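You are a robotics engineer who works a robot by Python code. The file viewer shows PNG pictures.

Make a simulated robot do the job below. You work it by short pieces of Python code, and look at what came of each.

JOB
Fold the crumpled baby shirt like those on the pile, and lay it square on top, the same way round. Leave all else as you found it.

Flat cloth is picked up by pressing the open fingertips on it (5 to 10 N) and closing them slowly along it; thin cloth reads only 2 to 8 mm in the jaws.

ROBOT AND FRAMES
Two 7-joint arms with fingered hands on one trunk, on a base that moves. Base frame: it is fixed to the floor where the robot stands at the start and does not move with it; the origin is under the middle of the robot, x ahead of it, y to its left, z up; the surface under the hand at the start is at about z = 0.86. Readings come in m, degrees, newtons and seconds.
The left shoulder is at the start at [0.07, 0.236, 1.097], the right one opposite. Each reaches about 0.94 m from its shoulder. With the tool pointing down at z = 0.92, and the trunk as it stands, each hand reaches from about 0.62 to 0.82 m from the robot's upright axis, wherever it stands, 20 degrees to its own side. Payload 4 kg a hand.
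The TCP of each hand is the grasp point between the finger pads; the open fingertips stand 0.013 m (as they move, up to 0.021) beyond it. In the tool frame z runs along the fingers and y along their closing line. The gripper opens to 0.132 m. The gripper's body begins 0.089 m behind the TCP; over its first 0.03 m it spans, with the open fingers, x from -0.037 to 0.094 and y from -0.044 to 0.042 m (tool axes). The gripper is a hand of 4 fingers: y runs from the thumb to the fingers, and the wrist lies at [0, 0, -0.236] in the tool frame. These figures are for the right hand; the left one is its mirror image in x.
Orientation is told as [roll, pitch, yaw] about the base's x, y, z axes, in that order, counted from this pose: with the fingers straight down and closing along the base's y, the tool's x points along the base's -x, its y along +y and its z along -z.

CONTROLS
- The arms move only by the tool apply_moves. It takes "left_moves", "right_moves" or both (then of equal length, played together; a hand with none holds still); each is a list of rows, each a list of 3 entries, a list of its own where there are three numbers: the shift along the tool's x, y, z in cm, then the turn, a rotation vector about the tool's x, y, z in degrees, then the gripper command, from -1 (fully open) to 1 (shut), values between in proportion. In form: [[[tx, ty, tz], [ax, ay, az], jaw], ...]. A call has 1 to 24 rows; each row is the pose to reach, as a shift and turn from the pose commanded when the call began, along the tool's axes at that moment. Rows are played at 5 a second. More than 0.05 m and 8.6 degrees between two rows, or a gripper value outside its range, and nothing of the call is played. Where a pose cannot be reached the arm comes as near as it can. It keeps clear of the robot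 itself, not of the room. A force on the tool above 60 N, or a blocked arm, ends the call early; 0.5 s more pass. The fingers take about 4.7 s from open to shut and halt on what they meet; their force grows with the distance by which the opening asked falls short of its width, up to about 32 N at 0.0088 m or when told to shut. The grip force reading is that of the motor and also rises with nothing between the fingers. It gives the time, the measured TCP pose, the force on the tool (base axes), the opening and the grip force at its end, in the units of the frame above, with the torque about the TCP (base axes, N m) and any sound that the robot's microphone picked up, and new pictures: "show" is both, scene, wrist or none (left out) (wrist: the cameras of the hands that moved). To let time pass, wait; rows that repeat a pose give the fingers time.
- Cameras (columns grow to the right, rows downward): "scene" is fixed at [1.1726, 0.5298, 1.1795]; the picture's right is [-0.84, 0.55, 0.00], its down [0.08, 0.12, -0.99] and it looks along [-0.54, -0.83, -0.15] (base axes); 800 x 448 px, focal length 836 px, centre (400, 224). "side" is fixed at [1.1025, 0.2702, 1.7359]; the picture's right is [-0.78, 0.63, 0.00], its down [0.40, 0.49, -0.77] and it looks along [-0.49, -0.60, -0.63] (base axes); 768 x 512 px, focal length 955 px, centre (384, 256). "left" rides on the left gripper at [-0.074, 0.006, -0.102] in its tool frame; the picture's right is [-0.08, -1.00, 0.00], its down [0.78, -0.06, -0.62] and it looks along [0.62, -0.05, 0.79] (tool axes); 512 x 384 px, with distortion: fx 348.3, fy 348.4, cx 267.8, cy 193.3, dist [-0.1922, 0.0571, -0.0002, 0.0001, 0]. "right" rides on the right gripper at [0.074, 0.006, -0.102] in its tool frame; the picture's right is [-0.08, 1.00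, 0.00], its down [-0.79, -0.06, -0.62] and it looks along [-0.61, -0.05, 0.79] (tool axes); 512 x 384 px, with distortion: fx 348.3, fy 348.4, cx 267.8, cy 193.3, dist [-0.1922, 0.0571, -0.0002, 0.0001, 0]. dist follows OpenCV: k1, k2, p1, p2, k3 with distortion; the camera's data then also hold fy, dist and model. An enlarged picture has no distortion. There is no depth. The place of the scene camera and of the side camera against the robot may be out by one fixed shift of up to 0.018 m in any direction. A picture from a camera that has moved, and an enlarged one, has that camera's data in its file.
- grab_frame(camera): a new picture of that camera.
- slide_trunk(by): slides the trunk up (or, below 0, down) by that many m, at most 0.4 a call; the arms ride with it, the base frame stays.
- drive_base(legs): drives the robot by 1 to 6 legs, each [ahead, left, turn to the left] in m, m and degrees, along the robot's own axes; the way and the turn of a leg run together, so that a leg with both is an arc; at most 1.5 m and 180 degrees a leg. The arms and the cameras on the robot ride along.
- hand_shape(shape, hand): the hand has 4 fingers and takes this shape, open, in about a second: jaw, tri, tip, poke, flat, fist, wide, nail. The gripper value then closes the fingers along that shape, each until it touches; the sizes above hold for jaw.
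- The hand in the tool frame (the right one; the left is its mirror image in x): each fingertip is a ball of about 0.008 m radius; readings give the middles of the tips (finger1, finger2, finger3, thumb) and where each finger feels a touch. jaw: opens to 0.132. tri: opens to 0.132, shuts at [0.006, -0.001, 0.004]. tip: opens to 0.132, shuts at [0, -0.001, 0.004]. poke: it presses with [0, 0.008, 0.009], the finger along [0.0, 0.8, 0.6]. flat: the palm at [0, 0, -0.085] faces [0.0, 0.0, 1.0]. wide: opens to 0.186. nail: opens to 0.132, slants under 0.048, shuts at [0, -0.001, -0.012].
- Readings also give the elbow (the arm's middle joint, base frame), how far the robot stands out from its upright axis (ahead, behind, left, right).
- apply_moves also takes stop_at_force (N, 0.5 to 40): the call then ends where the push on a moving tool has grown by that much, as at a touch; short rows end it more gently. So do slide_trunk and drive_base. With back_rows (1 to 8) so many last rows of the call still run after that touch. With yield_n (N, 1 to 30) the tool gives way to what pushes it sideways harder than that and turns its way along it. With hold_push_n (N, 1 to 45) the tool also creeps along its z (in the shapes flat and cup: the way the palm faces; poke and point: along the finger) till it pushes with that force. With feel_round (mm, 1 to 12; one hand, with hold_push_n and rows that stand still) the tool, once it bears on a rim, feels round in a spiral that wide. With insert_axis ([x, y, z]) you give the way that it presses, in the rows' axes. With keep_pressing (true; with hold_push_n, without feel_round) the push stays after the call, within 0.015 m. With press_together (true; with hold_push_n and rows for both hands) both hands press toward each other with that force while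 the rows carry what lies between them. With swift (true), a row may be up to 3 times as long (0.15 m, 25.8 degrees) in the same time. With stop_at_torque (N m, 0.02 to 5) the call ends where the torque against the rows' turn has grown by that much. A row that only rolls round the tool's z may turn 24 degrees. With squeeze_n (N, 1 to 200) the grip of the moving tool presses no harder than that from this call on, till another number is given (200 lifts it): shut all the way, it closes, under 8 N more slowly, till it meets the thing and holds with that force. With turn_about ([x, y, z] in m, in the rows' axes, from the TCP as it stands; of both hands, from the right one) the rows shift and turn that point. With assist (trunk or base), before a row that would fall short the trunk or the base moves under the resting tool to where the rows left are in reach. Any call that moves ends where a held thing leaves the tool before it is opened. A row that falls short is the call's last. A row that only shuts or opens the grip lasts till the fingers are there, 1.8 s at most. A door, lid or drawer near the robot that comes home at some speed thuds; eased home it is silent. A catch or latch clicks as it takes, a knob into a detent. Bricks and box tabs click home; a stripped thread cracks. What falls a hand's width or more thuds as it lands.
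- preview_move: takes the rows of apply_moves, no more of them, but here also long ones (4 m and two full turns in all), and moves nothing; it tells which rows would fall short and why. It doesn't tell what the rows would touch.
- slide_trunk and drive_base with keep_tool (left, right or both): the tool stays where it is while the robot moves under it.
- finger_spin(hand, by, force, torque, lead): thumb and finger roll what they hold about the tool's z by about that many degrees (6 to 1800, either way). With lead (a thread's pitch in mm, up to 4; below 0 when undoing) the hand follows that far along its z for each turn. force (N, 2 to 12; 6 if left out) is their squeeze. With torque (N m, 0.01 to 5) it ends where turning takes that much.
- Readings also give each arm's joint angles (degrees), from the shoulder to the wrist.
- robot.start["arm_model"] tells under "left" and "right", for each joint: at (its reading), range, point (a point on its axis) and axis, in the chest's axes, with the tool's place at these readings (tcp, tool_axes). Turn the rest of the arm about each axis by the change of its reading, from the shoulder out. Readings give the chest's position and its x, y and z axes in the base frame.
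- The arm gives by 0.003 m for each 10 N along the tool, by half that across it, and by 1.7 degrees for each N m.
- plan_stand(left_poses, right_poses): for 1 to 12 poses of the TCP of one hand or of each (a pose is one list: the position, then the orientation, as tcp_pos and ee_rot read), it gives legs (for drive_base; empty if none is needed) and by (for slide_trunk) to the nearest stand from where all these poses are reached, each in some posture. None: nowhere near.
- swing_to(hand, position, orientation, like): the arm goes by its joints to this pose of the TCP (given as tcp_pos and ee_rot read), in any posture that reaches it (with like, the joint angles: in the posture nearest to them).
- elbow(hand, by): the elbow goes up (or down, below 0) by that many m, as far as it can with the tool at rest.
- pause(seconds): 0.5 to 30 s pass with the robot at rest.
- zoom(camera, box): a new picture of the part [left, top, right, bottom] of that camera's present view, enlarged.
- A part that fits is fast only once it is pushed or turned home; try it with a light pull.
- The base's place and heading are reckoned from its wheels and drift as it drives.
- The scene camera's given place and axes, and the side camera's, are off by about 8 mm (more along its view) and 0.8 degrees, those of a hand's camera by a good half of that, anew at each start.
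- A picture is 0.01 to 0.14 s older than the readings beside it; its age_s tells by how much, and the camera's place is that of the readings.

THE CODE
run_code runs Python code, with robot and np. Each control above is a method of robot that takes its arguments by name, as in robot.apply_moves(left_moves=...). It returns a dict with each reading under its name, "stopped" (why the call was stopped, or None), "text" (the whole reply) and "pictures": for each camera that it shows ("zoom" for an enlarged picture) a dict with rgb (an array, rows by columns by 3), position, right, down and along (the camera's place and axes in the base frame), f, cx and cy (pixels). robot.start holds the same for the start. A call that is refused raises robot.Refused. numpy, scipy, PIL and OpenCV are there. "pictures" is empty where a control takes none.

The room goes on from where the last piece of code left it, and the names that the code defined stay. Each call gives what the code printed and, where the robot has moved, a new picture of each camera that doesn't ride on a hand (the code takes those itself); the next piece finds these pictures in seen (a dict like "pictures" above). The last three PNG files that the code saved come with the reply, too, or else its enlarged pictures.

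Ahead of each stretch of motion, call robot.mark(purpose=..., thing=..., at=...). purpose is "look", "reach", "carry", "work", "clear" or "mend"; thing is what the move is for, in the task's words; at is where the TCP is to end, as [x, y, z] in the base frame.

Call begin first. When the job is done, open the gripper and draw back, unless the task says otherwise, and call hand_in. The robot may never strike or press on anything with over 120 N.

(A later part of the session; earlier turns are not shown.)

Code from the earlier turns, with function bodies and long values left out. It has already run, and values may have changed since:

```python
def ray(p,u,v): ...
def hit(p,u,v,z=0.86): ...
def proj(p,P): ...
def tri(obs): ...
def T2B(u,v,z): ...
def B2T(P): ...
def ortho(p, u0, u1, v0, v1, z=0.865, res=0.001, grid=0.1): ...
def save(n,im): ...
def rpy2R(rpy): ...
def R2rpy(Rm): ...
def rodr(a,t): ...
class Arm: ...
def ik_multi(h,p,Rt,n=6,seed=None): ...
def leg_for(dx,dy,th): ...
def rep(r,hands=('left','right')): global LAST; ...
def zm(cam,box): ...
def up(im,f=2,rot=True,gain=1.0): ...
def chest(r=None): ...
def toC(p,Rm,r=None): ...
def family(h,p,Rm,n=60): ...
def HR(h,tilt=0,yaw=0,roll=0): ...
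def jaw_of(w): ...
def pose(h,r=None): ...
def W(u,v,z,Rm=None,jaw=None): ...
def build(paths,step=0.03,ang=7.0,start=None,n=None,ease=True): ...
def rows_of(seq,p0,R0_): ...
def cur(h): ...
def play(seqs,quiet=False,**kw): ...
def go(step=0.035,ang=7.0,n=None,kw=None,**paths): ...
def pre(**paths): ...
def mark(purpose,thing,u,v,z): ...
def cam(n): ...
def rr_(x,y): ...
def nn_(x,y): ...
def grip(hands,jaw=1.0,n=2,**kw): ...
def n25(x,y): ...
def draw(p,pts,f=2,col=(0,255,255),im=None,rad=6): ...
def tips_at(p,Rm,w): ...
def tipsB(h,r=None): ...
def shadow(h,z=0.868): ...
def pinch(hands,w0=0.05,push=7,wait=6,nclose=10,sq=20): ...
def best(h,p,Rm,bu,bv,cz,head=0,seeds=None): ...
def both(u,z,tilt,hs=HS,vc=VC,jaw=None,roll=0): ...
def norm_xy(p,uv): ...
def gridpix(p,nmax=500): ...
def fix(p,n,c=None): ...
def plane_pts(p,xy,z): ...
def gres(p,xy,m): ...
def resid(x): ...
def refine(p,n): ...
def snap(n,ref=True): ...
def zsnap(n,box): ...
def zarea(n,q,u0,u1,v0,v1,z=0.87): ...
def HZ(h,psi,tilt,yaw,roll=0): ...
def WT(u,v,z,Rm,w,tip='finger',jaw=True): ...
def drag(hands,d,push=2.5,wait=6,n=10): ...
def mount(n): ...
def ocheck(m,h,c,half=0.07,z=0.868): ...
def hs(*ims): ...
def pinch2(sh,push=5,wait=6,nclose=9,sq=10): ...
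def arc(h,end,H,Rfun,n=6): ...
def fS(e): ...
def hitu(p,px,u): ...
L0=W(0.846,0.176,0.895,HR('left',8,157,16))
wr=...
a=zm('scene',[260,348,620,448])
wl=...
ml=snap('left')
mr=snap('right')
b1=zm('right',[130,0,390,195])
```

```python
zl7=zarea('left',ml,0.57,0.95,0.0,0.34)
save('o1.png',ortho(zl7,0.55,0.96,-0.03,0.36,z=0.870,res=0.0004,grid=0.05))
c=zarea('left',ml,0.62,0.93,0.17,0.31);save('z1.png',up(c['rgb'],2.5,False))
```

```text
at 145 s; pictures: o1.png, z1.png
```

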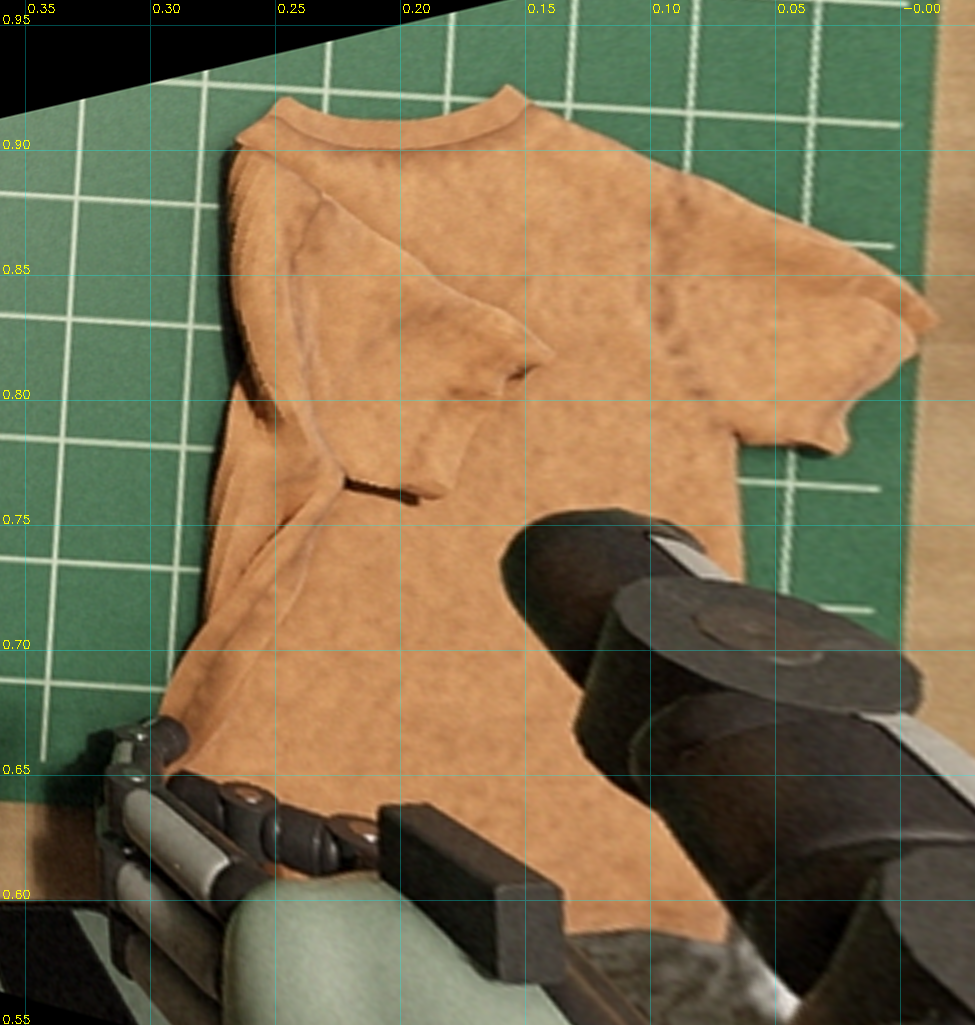

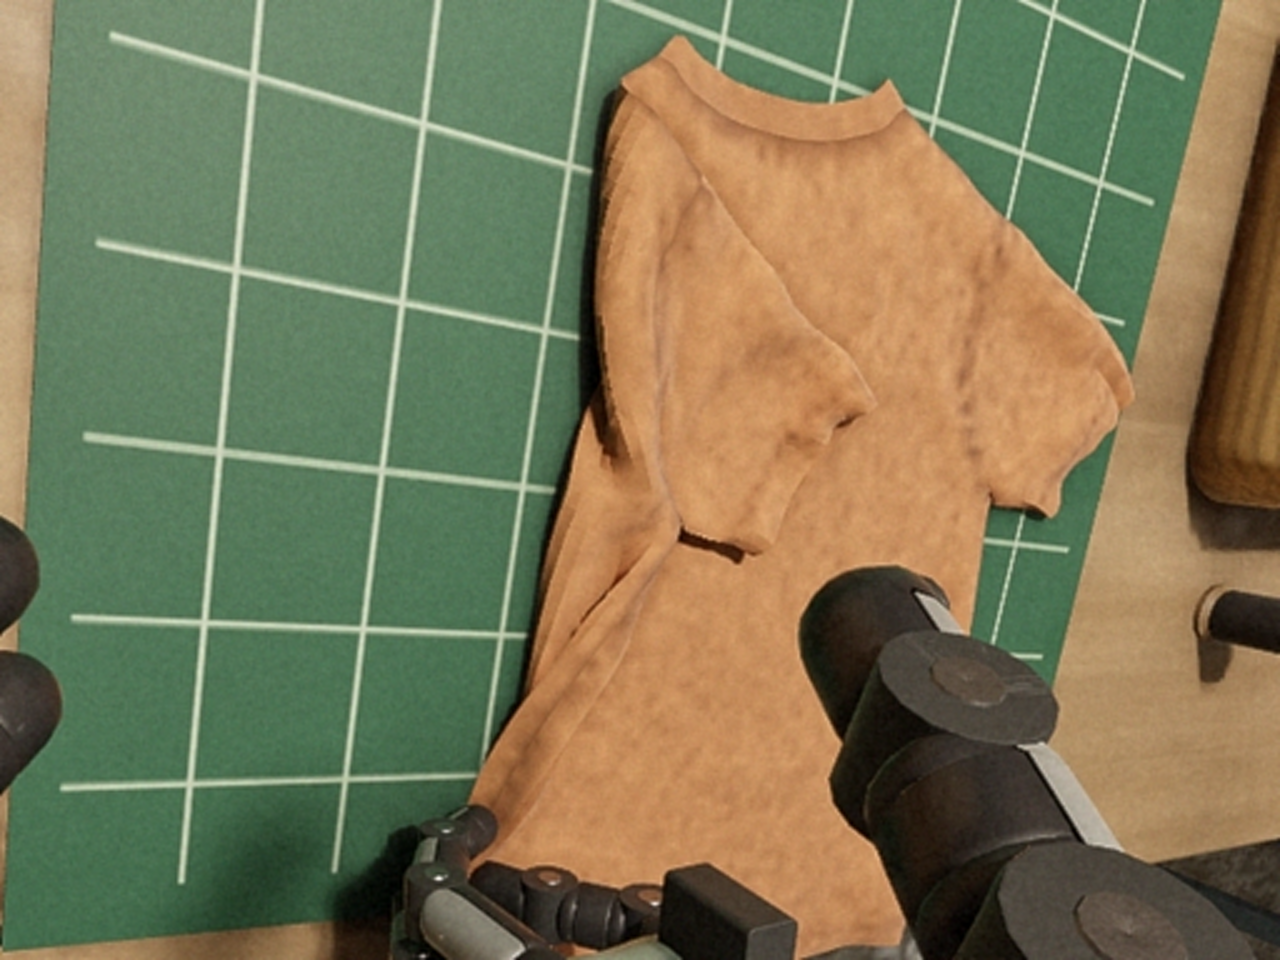

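```python
mark('clear','baby shirt left side',0.63,0.15,1.03)
r=go(right=[W(0.642,0.297,0.880,HR('right',0,-178,0),jaw_of(0.028))],n=5)
r=go(right=[W(0.642,0.292,0.93,HR('right',0,-178,4),jaw_of(0.04)),W(0.635,0.15,1.03,HR('right',-8,-180,15),jaw_of(0.09))],step=0.025)
ml=snap('left');mr=snap('right')
zl7=zarea('left',ml,0.56,0.80,0.17,0.35);zr7=zarea('right',mr,0.57,0.82,0.17,0.35)
save('z1.png',hs(up(zl7['rgb'],1.7,False),up(zr7['rgb'],1.7,True)))
save('o1.png',hs(ortho(zl7,0.55,0.82,0.15,0.37,z=0.870,res=0.0003,grid=0.02),ortho(zr7,0.55,0.82,0.15,0.37,z=0.870,res=0.0003,grid=0.02)))
```

```text
t 148.1 stopped None base [0.2674, 0.0607, -20.6] chest z 1.3259
  right uvz [0.6422 0.2964 0.8806] rpyT [0.1 0.  2.1] F [-0.2, 0.2, -0.2] open 0.0279 gf 0.0 q [  94.  -18. -119.   82.  -60.    7.   98.]
  >> ["right joints allow a turn about the tool's z of: [80.0, -270.0]"]
t 150.9 stopped None base [0.2674, 0.0607, -20.6] chest z 1.3267
  right uvz [0.6347 0.1506 1.0304] rpyT [15.1  7.8  1.7] F [0.0, 0.0, -0.2] open 0.075 gf 0.0 q [ 105.   24. -107.  117.  -59.   14.   94.]
  >> ["right joints allow a turn about the tool's z of: [80.0, -280.0]"]
at 151 s; pictures: scene, side, z1.png, o1.png
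```

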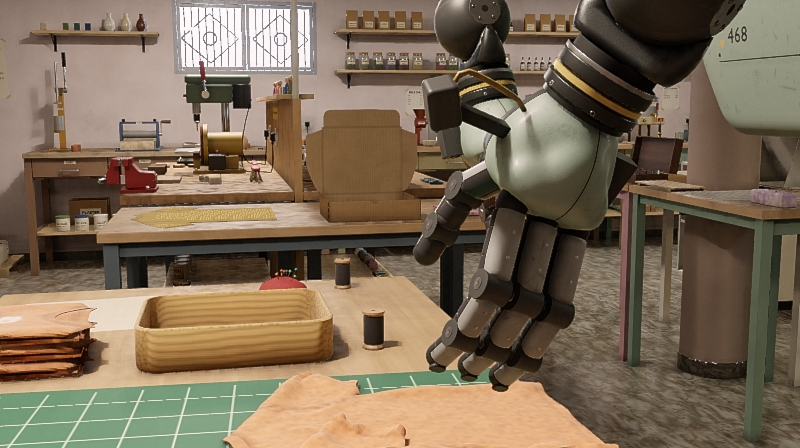

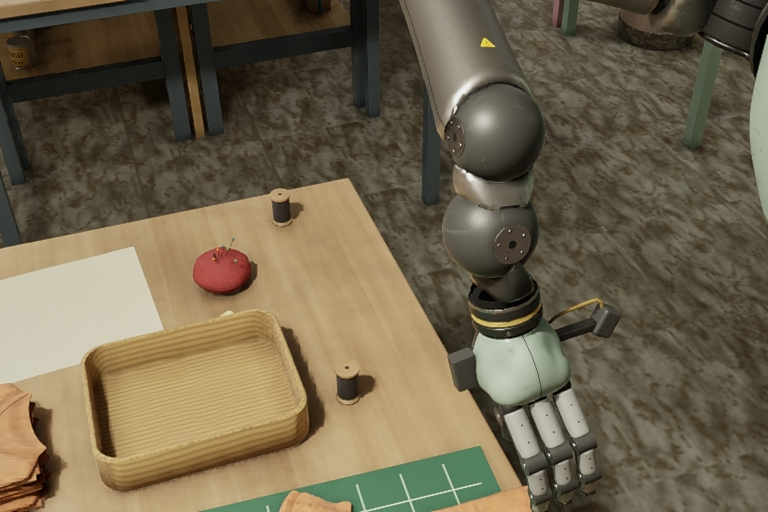

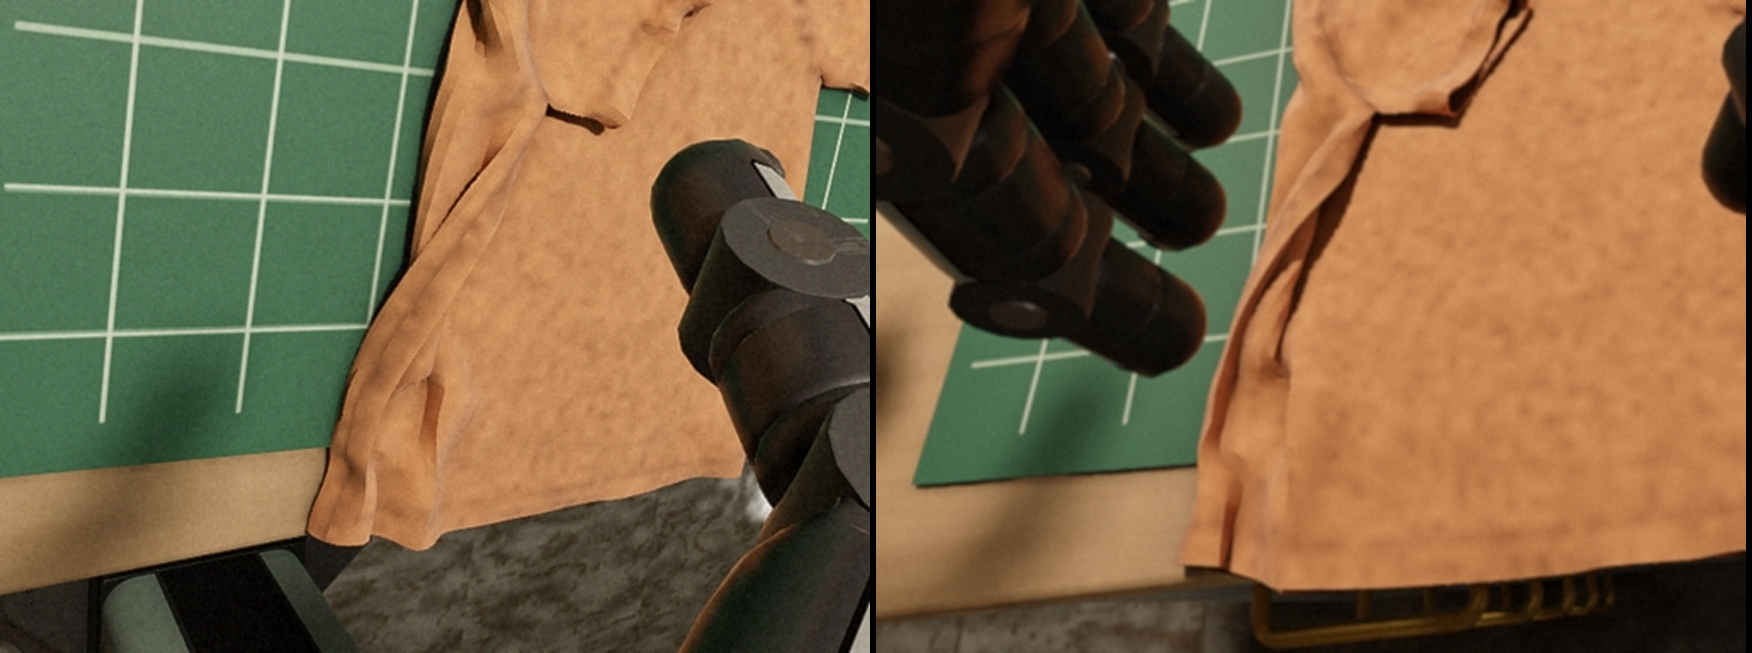

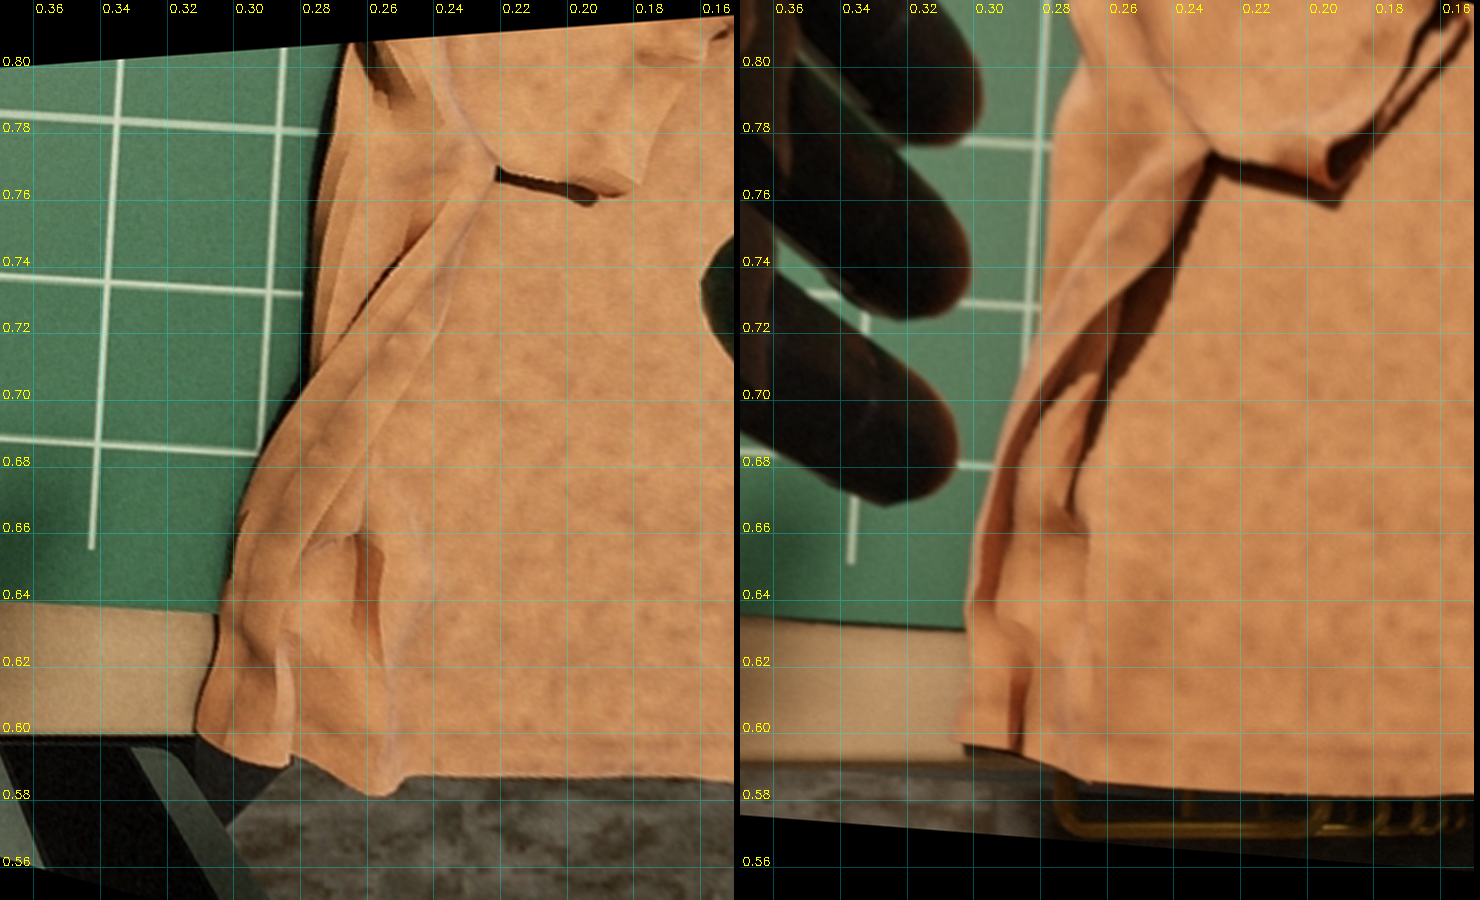

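```python
RD=HZ('left',-105,32,90);wd=0.08
wl=[WT(0.70,0.36,0.93,HZ('left',-95,30,90),0.085),WT(0.672,0.326,0.877,RD,wd)]
wr=[W(0.66,0.05,1.05,HR('right',-8,-180,15),jaw_of(0.09)),W(0.70,-0.02,1.05,HR('right',-8,-180,15),jaw_of(0.09))]
st=[WT(0.666,0.306,0.8755,RD,wd),WT(0.662,0.292,0.884,RD,wd),WT(0.657,0.274,0.896,RD,wd)]
pre(left=wl+st,right=wr+wr[-1:]*3)
mark('reach','baby shirt left side',*B2T(wl[-1][0]))
r=go(left=wl,right=wr,step=0.025)
ml=mount('left');save('z1.png',up(ml['rgb'],2,False))
save('o1.png',ocheck(ml,'left',(0.66,0.29),0.08,0.872))
```

```text
preview: every row is in reach
left fingertips at the last pose, as now bent (base frame): [[0.735, 0.026, 0.89], [0.716, 0.038, 0.89], [0.697, 0.052, 0.889], [0.659, -0.042, 0.953]]
right fingertips at the last pose, as now bent (base frame): [[0.647, -0.203, 1.061], [0.668, -0.21, 1.058], [0.69, -0.216, 1.054], [0.634, -0.305, 1.032]]
t 154.2 stopped None base [0.2674, 0.0607, -20.6] chest z 1.3259
  left uvz [0.6626 0.2884 0.9066] rpyT [-32.1   0.  -14.8] F [-0.4, 0.0, 0.8] open 0.0792 gf 0.1 q [  95.   52. -125.  112.  -37.   15. -136.]
  right uvz [ 0.701  -0.0211  1.05  ] rpyT [15.   7.8  2.1] F [0.0, 0.2, -0.1] open 0.0897 gf 0.2 q [ 112.   44. -115.  112.  -65.   24.   67.]
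  >> ["left joints allow a turn about the tool's z of: [40.0, -320.0]", "right joints allow a turn about the tool's z of: [110.0, -240.0]"]
at 154 s; pictures: scene, side, z1.png, o1.png
```

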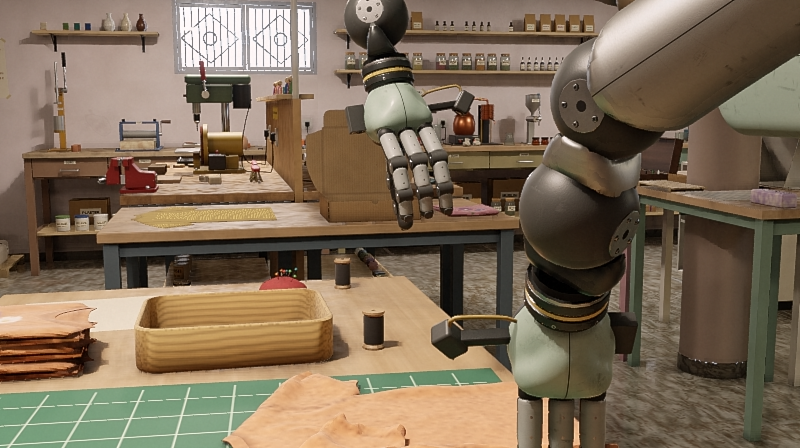

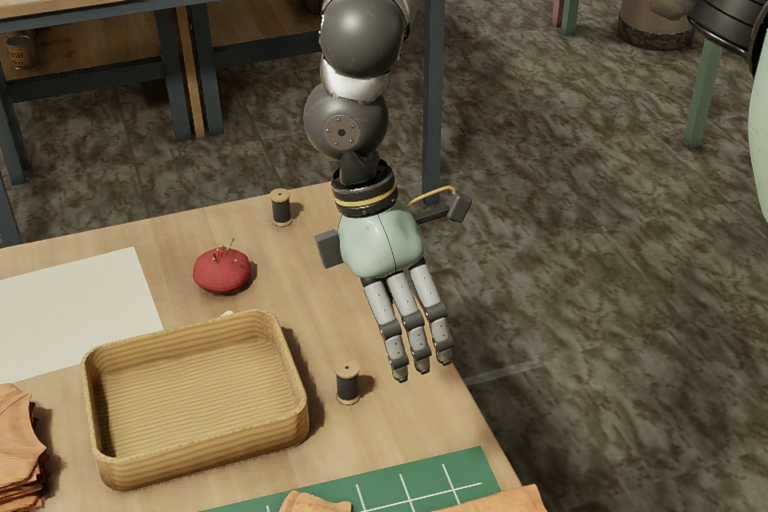

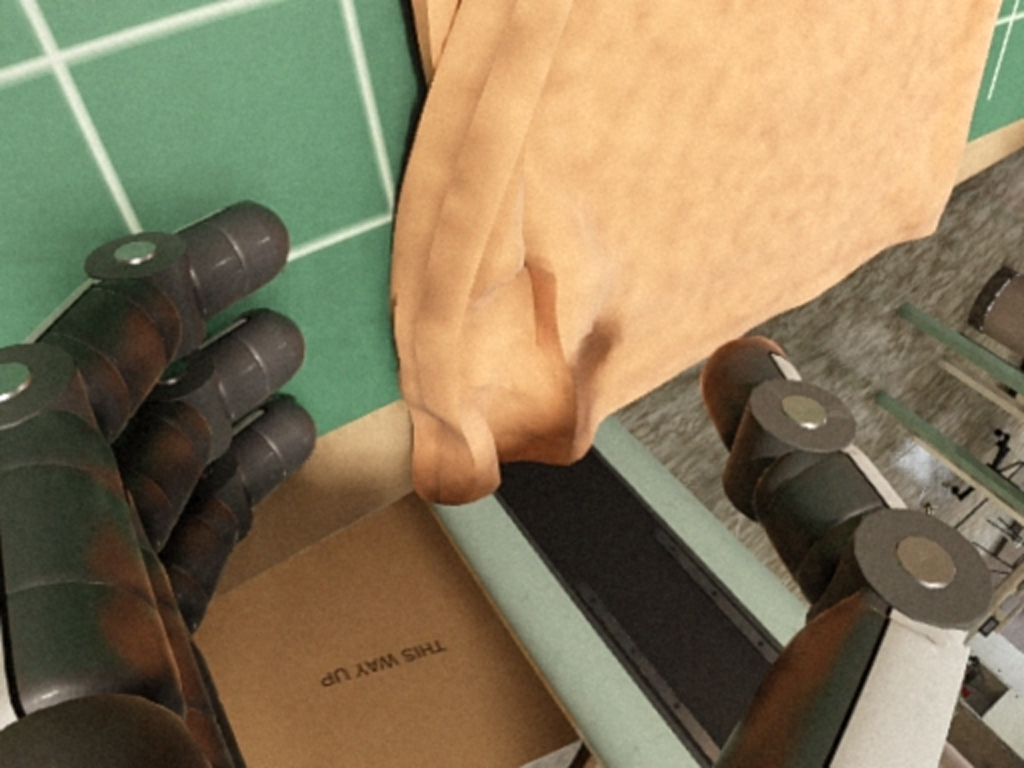

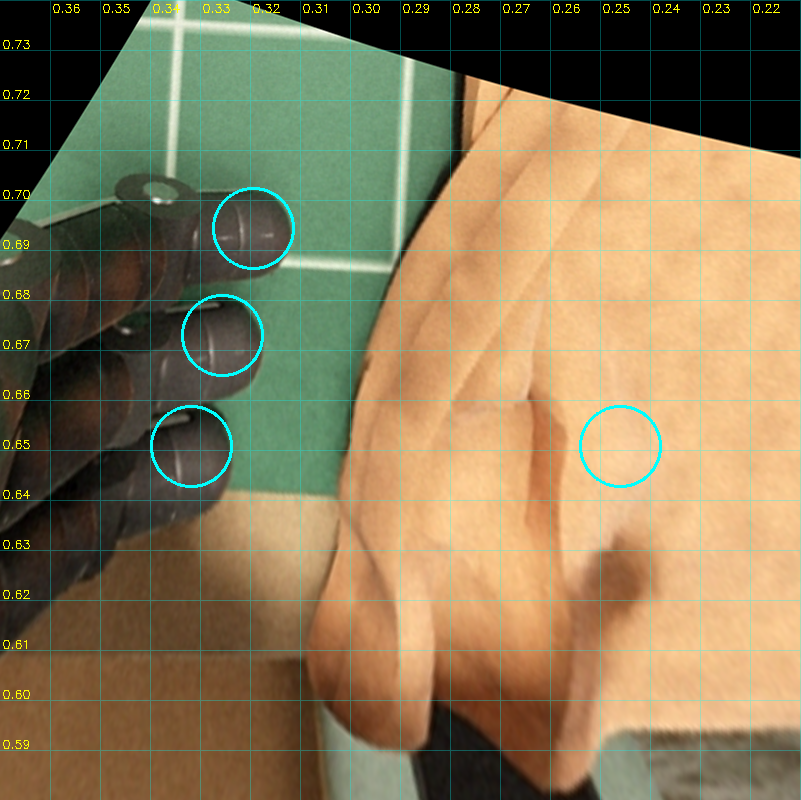

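```python
st=[WT(0.665,0.303,0.8745,RD,wd),WT(0.662,0.291,0.880,RD,wd),WT(0.658,0.276,0.895,RD,wd)]
mark('work','baby shirt left side',*B2T(st[-1][0]))
r=go(left=st,step=0.006)
ml=mount('left');save('z1.png',up(ml['rgb'],2,False))
a=zm('scene',[380,348,640,448]);save('z3.png',up(a['rgb'],1.5,False,1.2))
```

```text
t 157.0 stopped None base [0.2674, 0.0607, -20.6] chest z 1.3259
  left uvz [0.6478 0.2399 0.9243] rpyT [-32.1   0.1 -15.3] F [-0.4, 0.0, 0.6] open 0.0792 gf 0.0 q [  94.   48. -122.  116.  -38.   11. -129.]
  >> ["left joints allow a turn about the tool's z of: [50.0, -310.0]"]
at 157 s; pictures: scene, side, z1.png, z3.png
```

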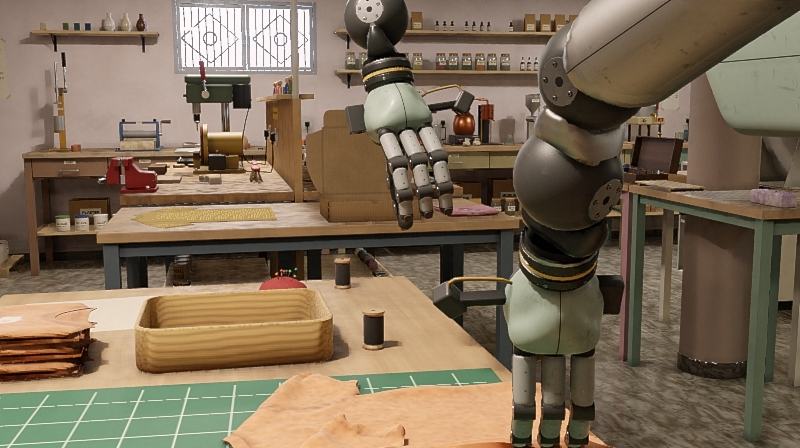

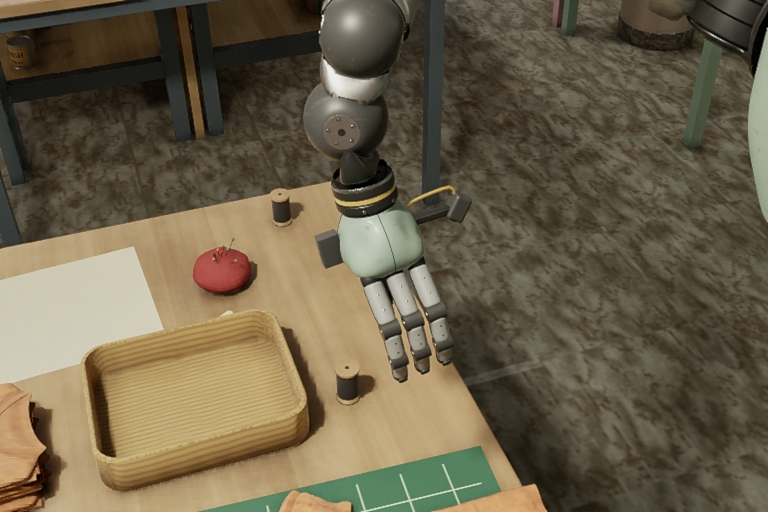

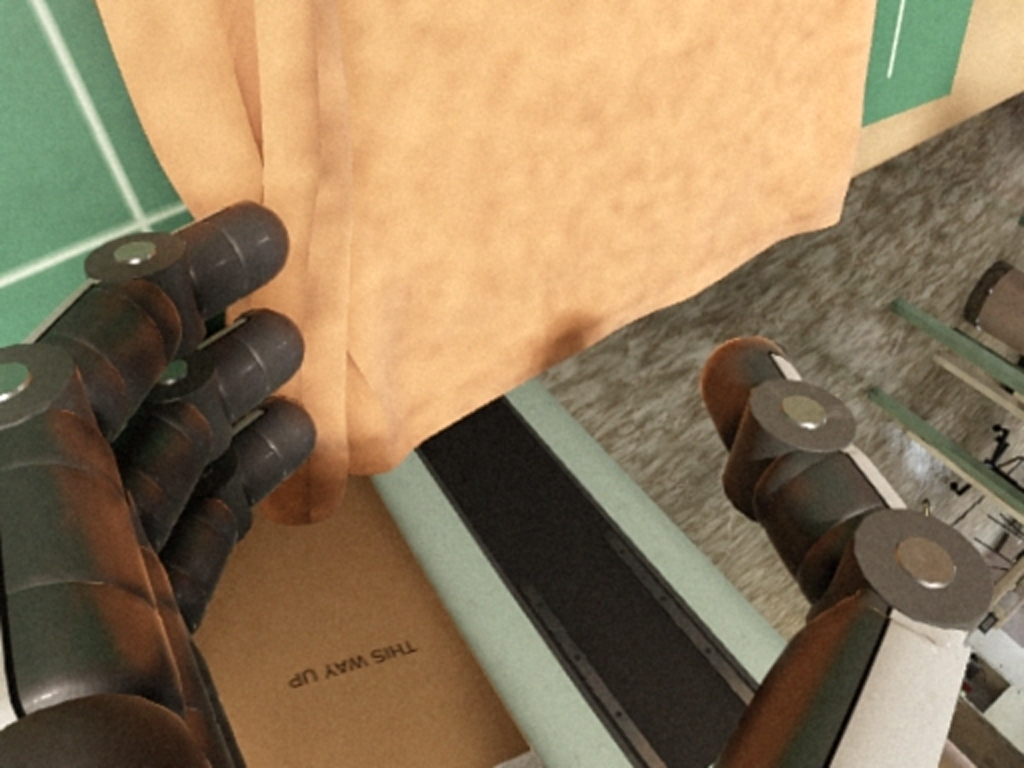

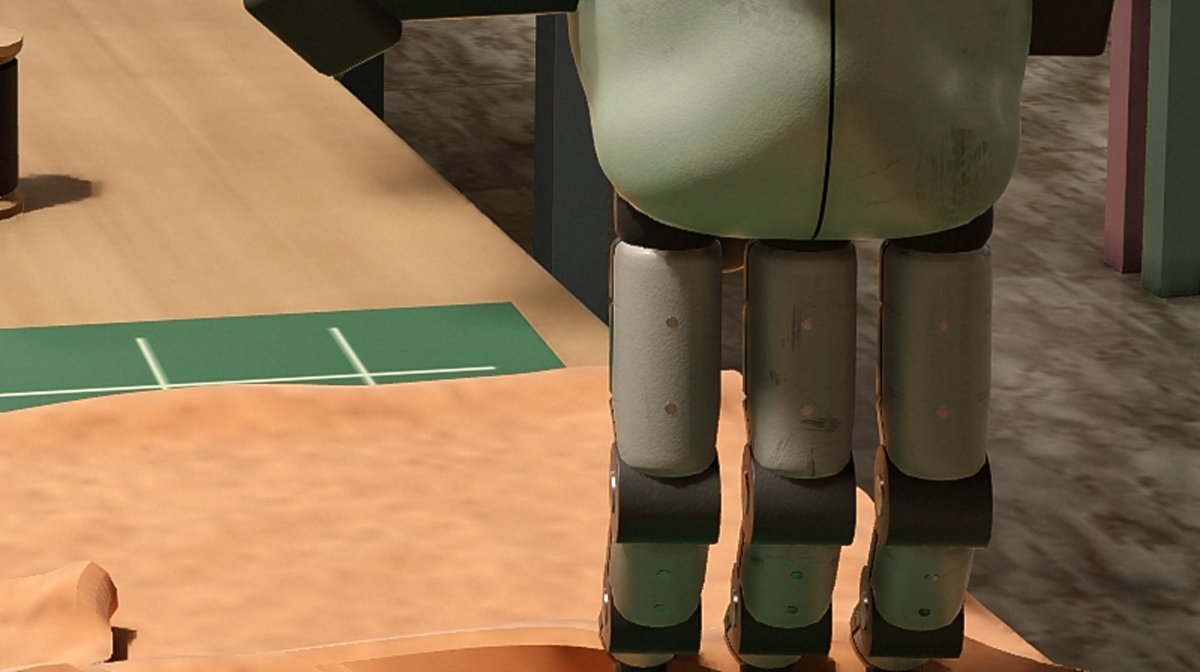

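```python
RD2=HZ('left',-95,32,90)
st=[WT(0.652,0.255,0.899,HZ('left',-100,32,90),wd),WT(0.647,0.232,0.891,RD2,wd)]
mark('work','baby shirt left side',*B2T(st[-1][0]))
r=go(left=st,step=0.006)
ml=mount('left');save('z1.png',up(ml['rgb'],2,False))
a=zm('scene',[380,348,640,448]);save('z3.png',up(a['rgb'],1.5,False,1.2))
save('o1.png',ocheck(ml,'left',(0.66,0.24),0.08,0.872))
```

```text
t 159.3 stopped None base [0.2674, 0.0607, -20.6] chest z 1.3273
  left uvz [0.6444 0.1937 0.9204] rpyT [-31.7  -0.2  -5.2] F [-0.3, 0.0, 0.7] open 0.0792 gf 0.1 q [  91.   44. -120.  120.  -34.   -0. -116.]
  >> ["left joints allow a turn about the tool's z of: [60.0, -290.0]"]
at 159 s; pictures: scene, side, z1.png, z3.png, o1.png
```

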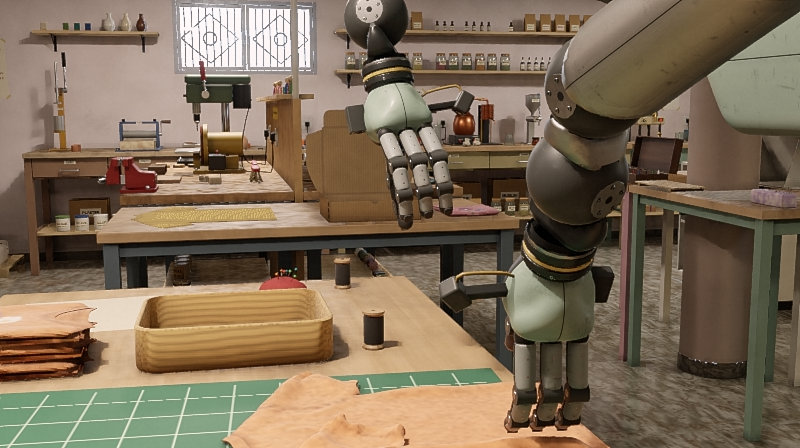

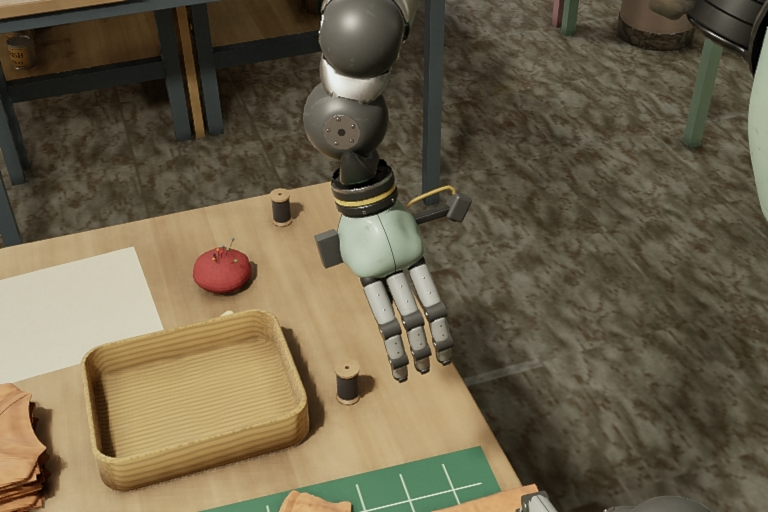

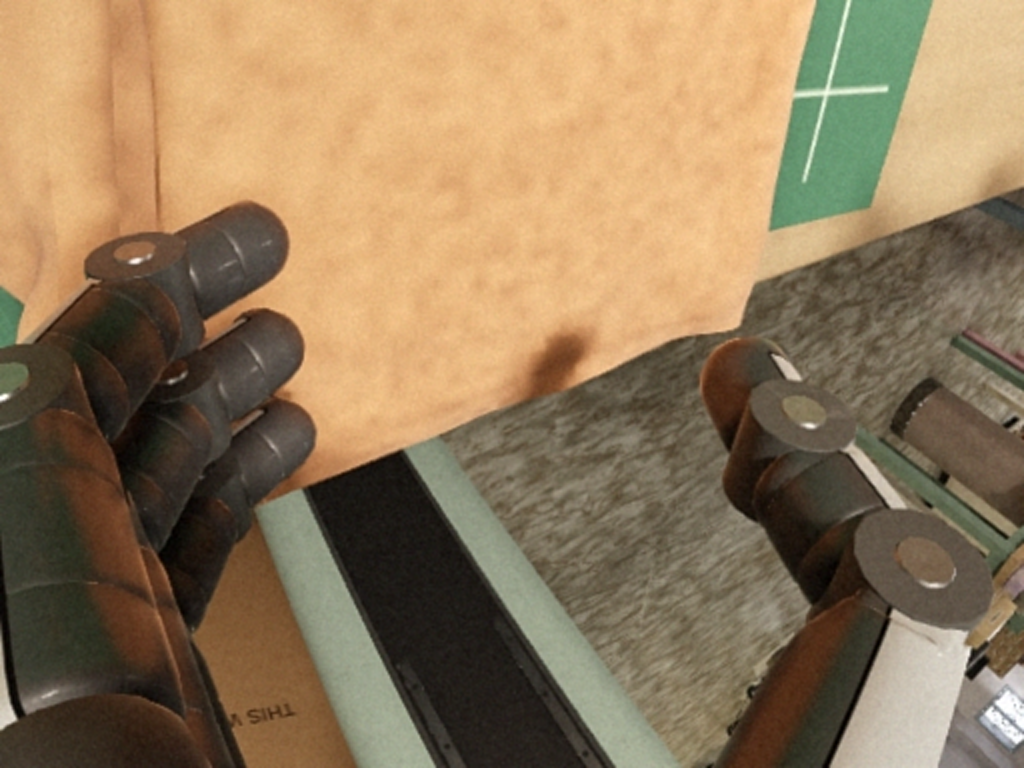

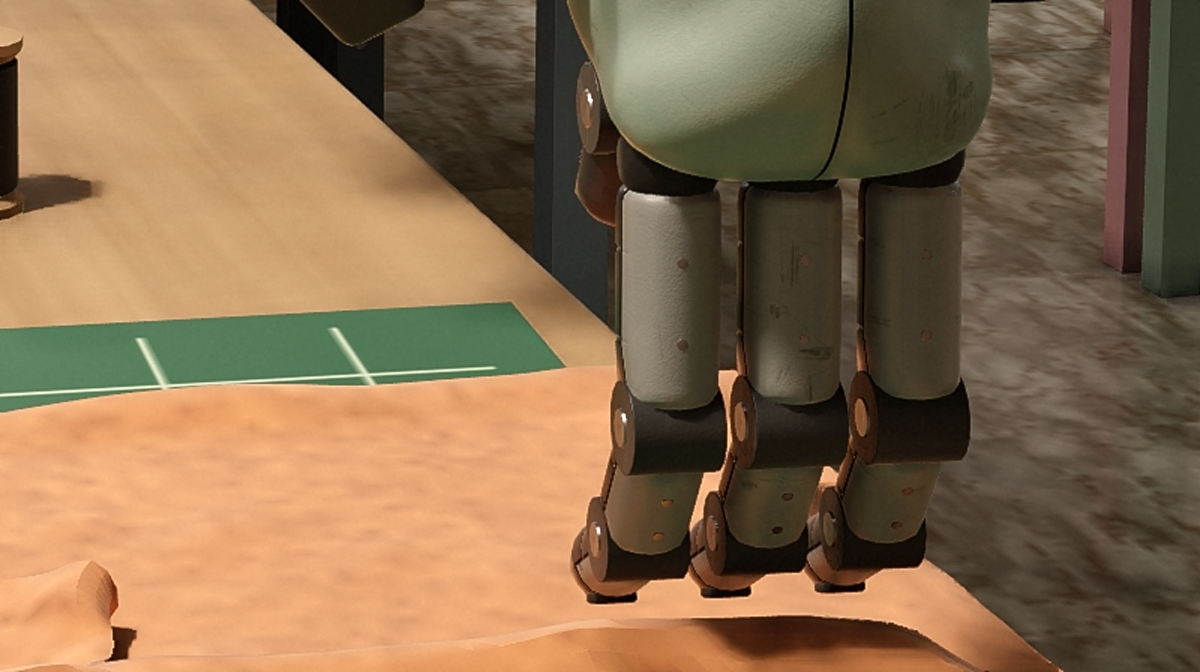

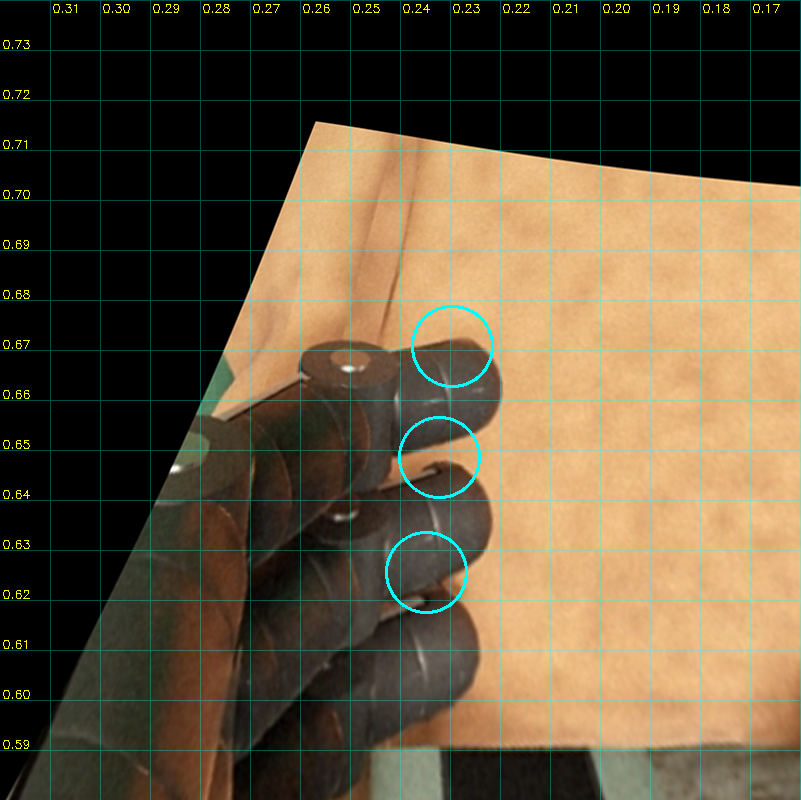

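```python
mark('clear','baby shirt left side',0.66,0.27,1.0)
r=go(left=[W(0.645,0.20,0.95,HZ('left',-95,28,90)),W(0.67,0.27,1.0,HR('left',18,0,-12),jaw_of(0.10))],step=0.02)
ml=snap('left');mr=snap('right')
zl7=zarea('left',ml,0.56,0.80,0.17,0.35)
save('z1.png',hs(up(ml['rgb'],1.7,False),up(zl7['rgb'],1.7,False)))
save('o1.png',ortho(zl7,0.55,0.82,0.15,0.37,z=0.872,res=0.0003,grid=0.02))
a=zm('scene',[380,348,640,448]);save('z3.png',up(a['rgb'],1.5,False,1.2))
```

```text
t 161.3 stopped None base [0.2674, 0.0607, -20.6] chest z 1.3267
  left uvz [0.6695 0.2706 1.0003] rpyT [-12.7 -17.8   4.1] F [0.2, -0.7, 0.4] open 0.0984 gf 0.1 q [ 109.   43. -120.  137.  -57.  -21.  -89.]
  >> ["left joints allow a turn about the tool's z of: [80.0, -260.0]"]
at 161 s; pictures: scene, side, z1.png, o1.png, z3.png
```

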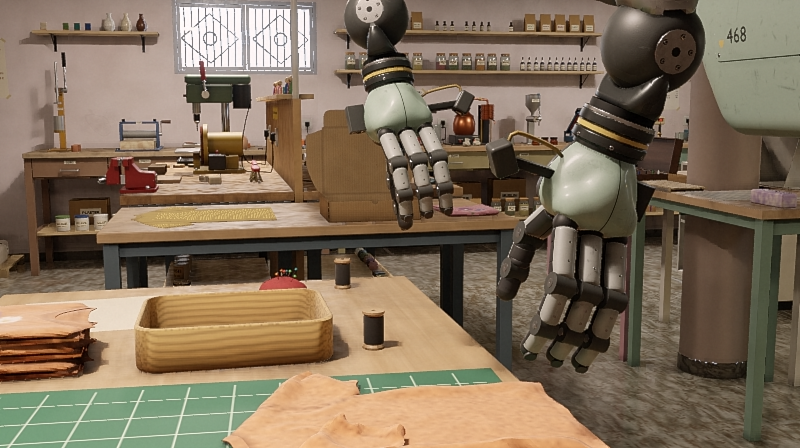

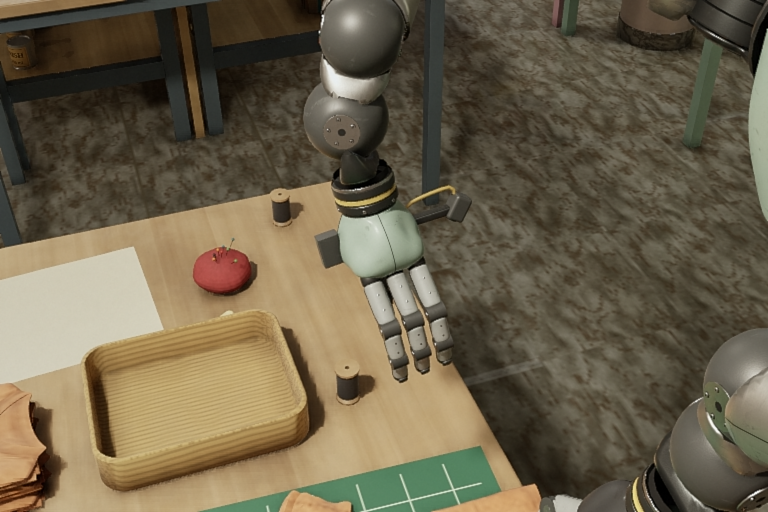

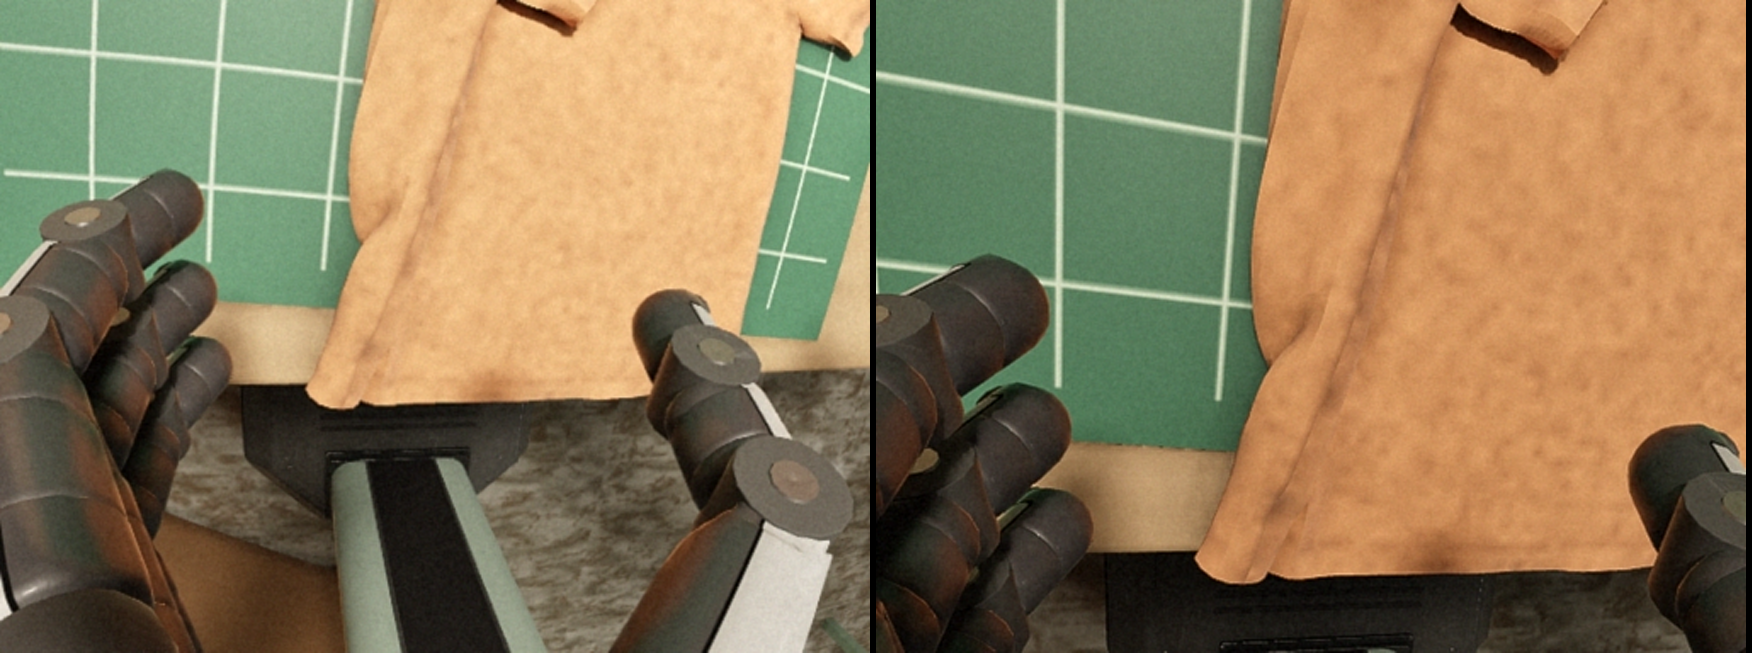

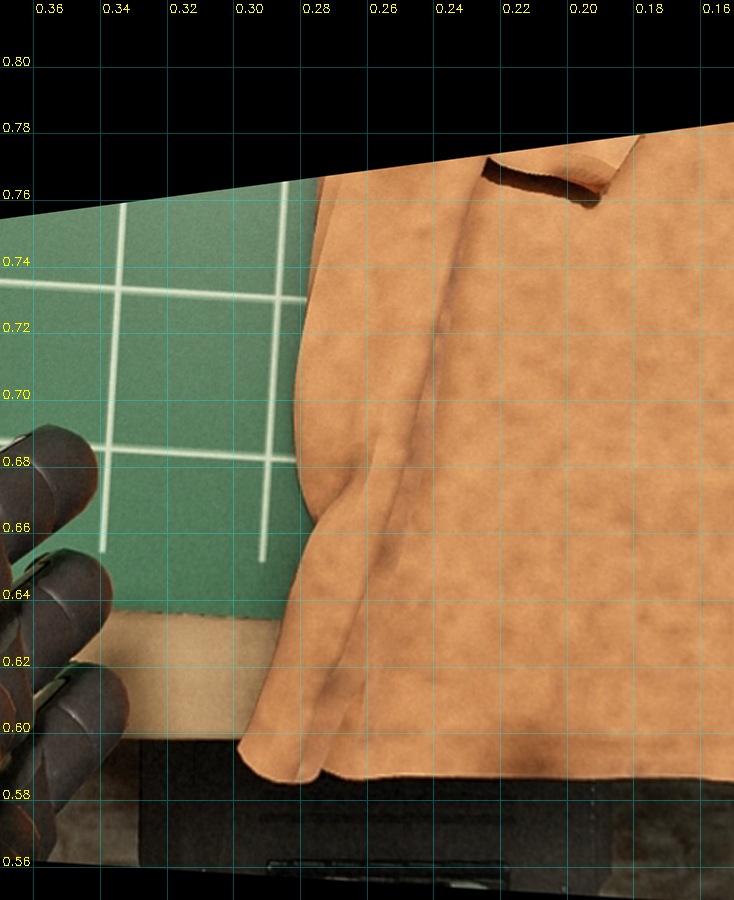

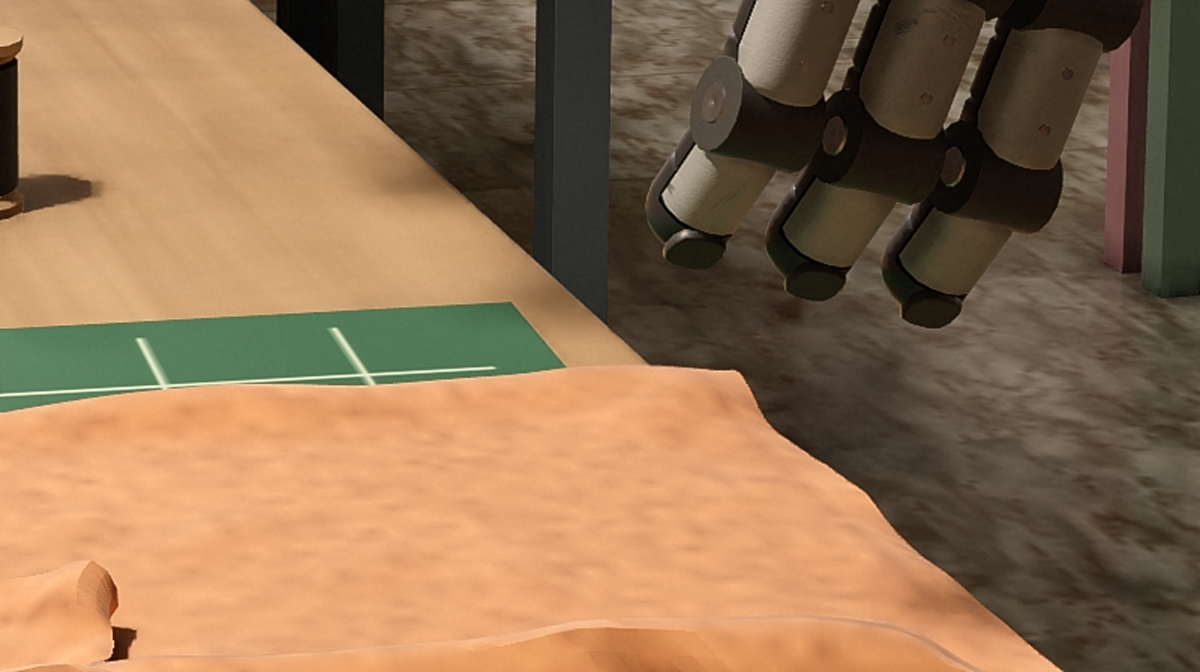

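```python
RD=HZ('left',-106,32,90)
mark('reach','baby shirt left side',*B2T(WT(0.625,0.312,0.875,RD,wd)[0]))
r=go(left=[WT(0.635,0.325,0.92,HZ('left',-100,30,90),wd),WT(0.625,0.312,0.876,RD,wd)],step=0.018)
st=[WT(0.620,0.296,0.8745,RD,wd),WT(0.617,0.284,0.881,RD,wd),WT(0.614,0.268,0.890,HZ('left',-102,32,90),wd),WT(0.612,0.245,0.889,HZ('left',-96,32,90),wd),WT(0.612,0.222,0.882,HZ('left',-92,32,90),wd)]
mark('work','baby shirt left side',*B2T(st[-1][0]))
r=go(left=st,step=0.006)
ml=mount('left');save('z1.png',up(ml['rgb'],2,False))
a=zm('scene',[380,348,640,448]);save('z3.png',up(a['rgb'],1.5,False,1.2))
```

```text
t 163.3 stopped None base [0.2674, 0.0607, -20.6] chest z 1.3278
  left uvz [0.6134 0.2749 0.9056] rpyT [-31.8   0.4 -15.9] F [-0.3, 0.0, 0.7] open 0.0795 gf 0.0 q [  93.   54. -126.  120.  -37.    9. -135.]
  >> ["left joints allow a turn about the tool's z of: [40.0, -310.0]"]
t 167.5 stopped None base [0.2674, 0.0607, -20.6] chest z 1.3252
  left uvz [0.6115 0.1841 0.9123] rpyT [-32.2  -0.3  -2.2] F [-0.4, 0.2, 1.0] open 0.0795 gf 0.1 q [  89.   44. -120.  125.  -32.   -8. -112.]
  >> ["left joints allow a turn about the tool's z of: [60.0, -290.0]"]
at 168 s; pictures: scene, side, z1.png, z3.png
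```

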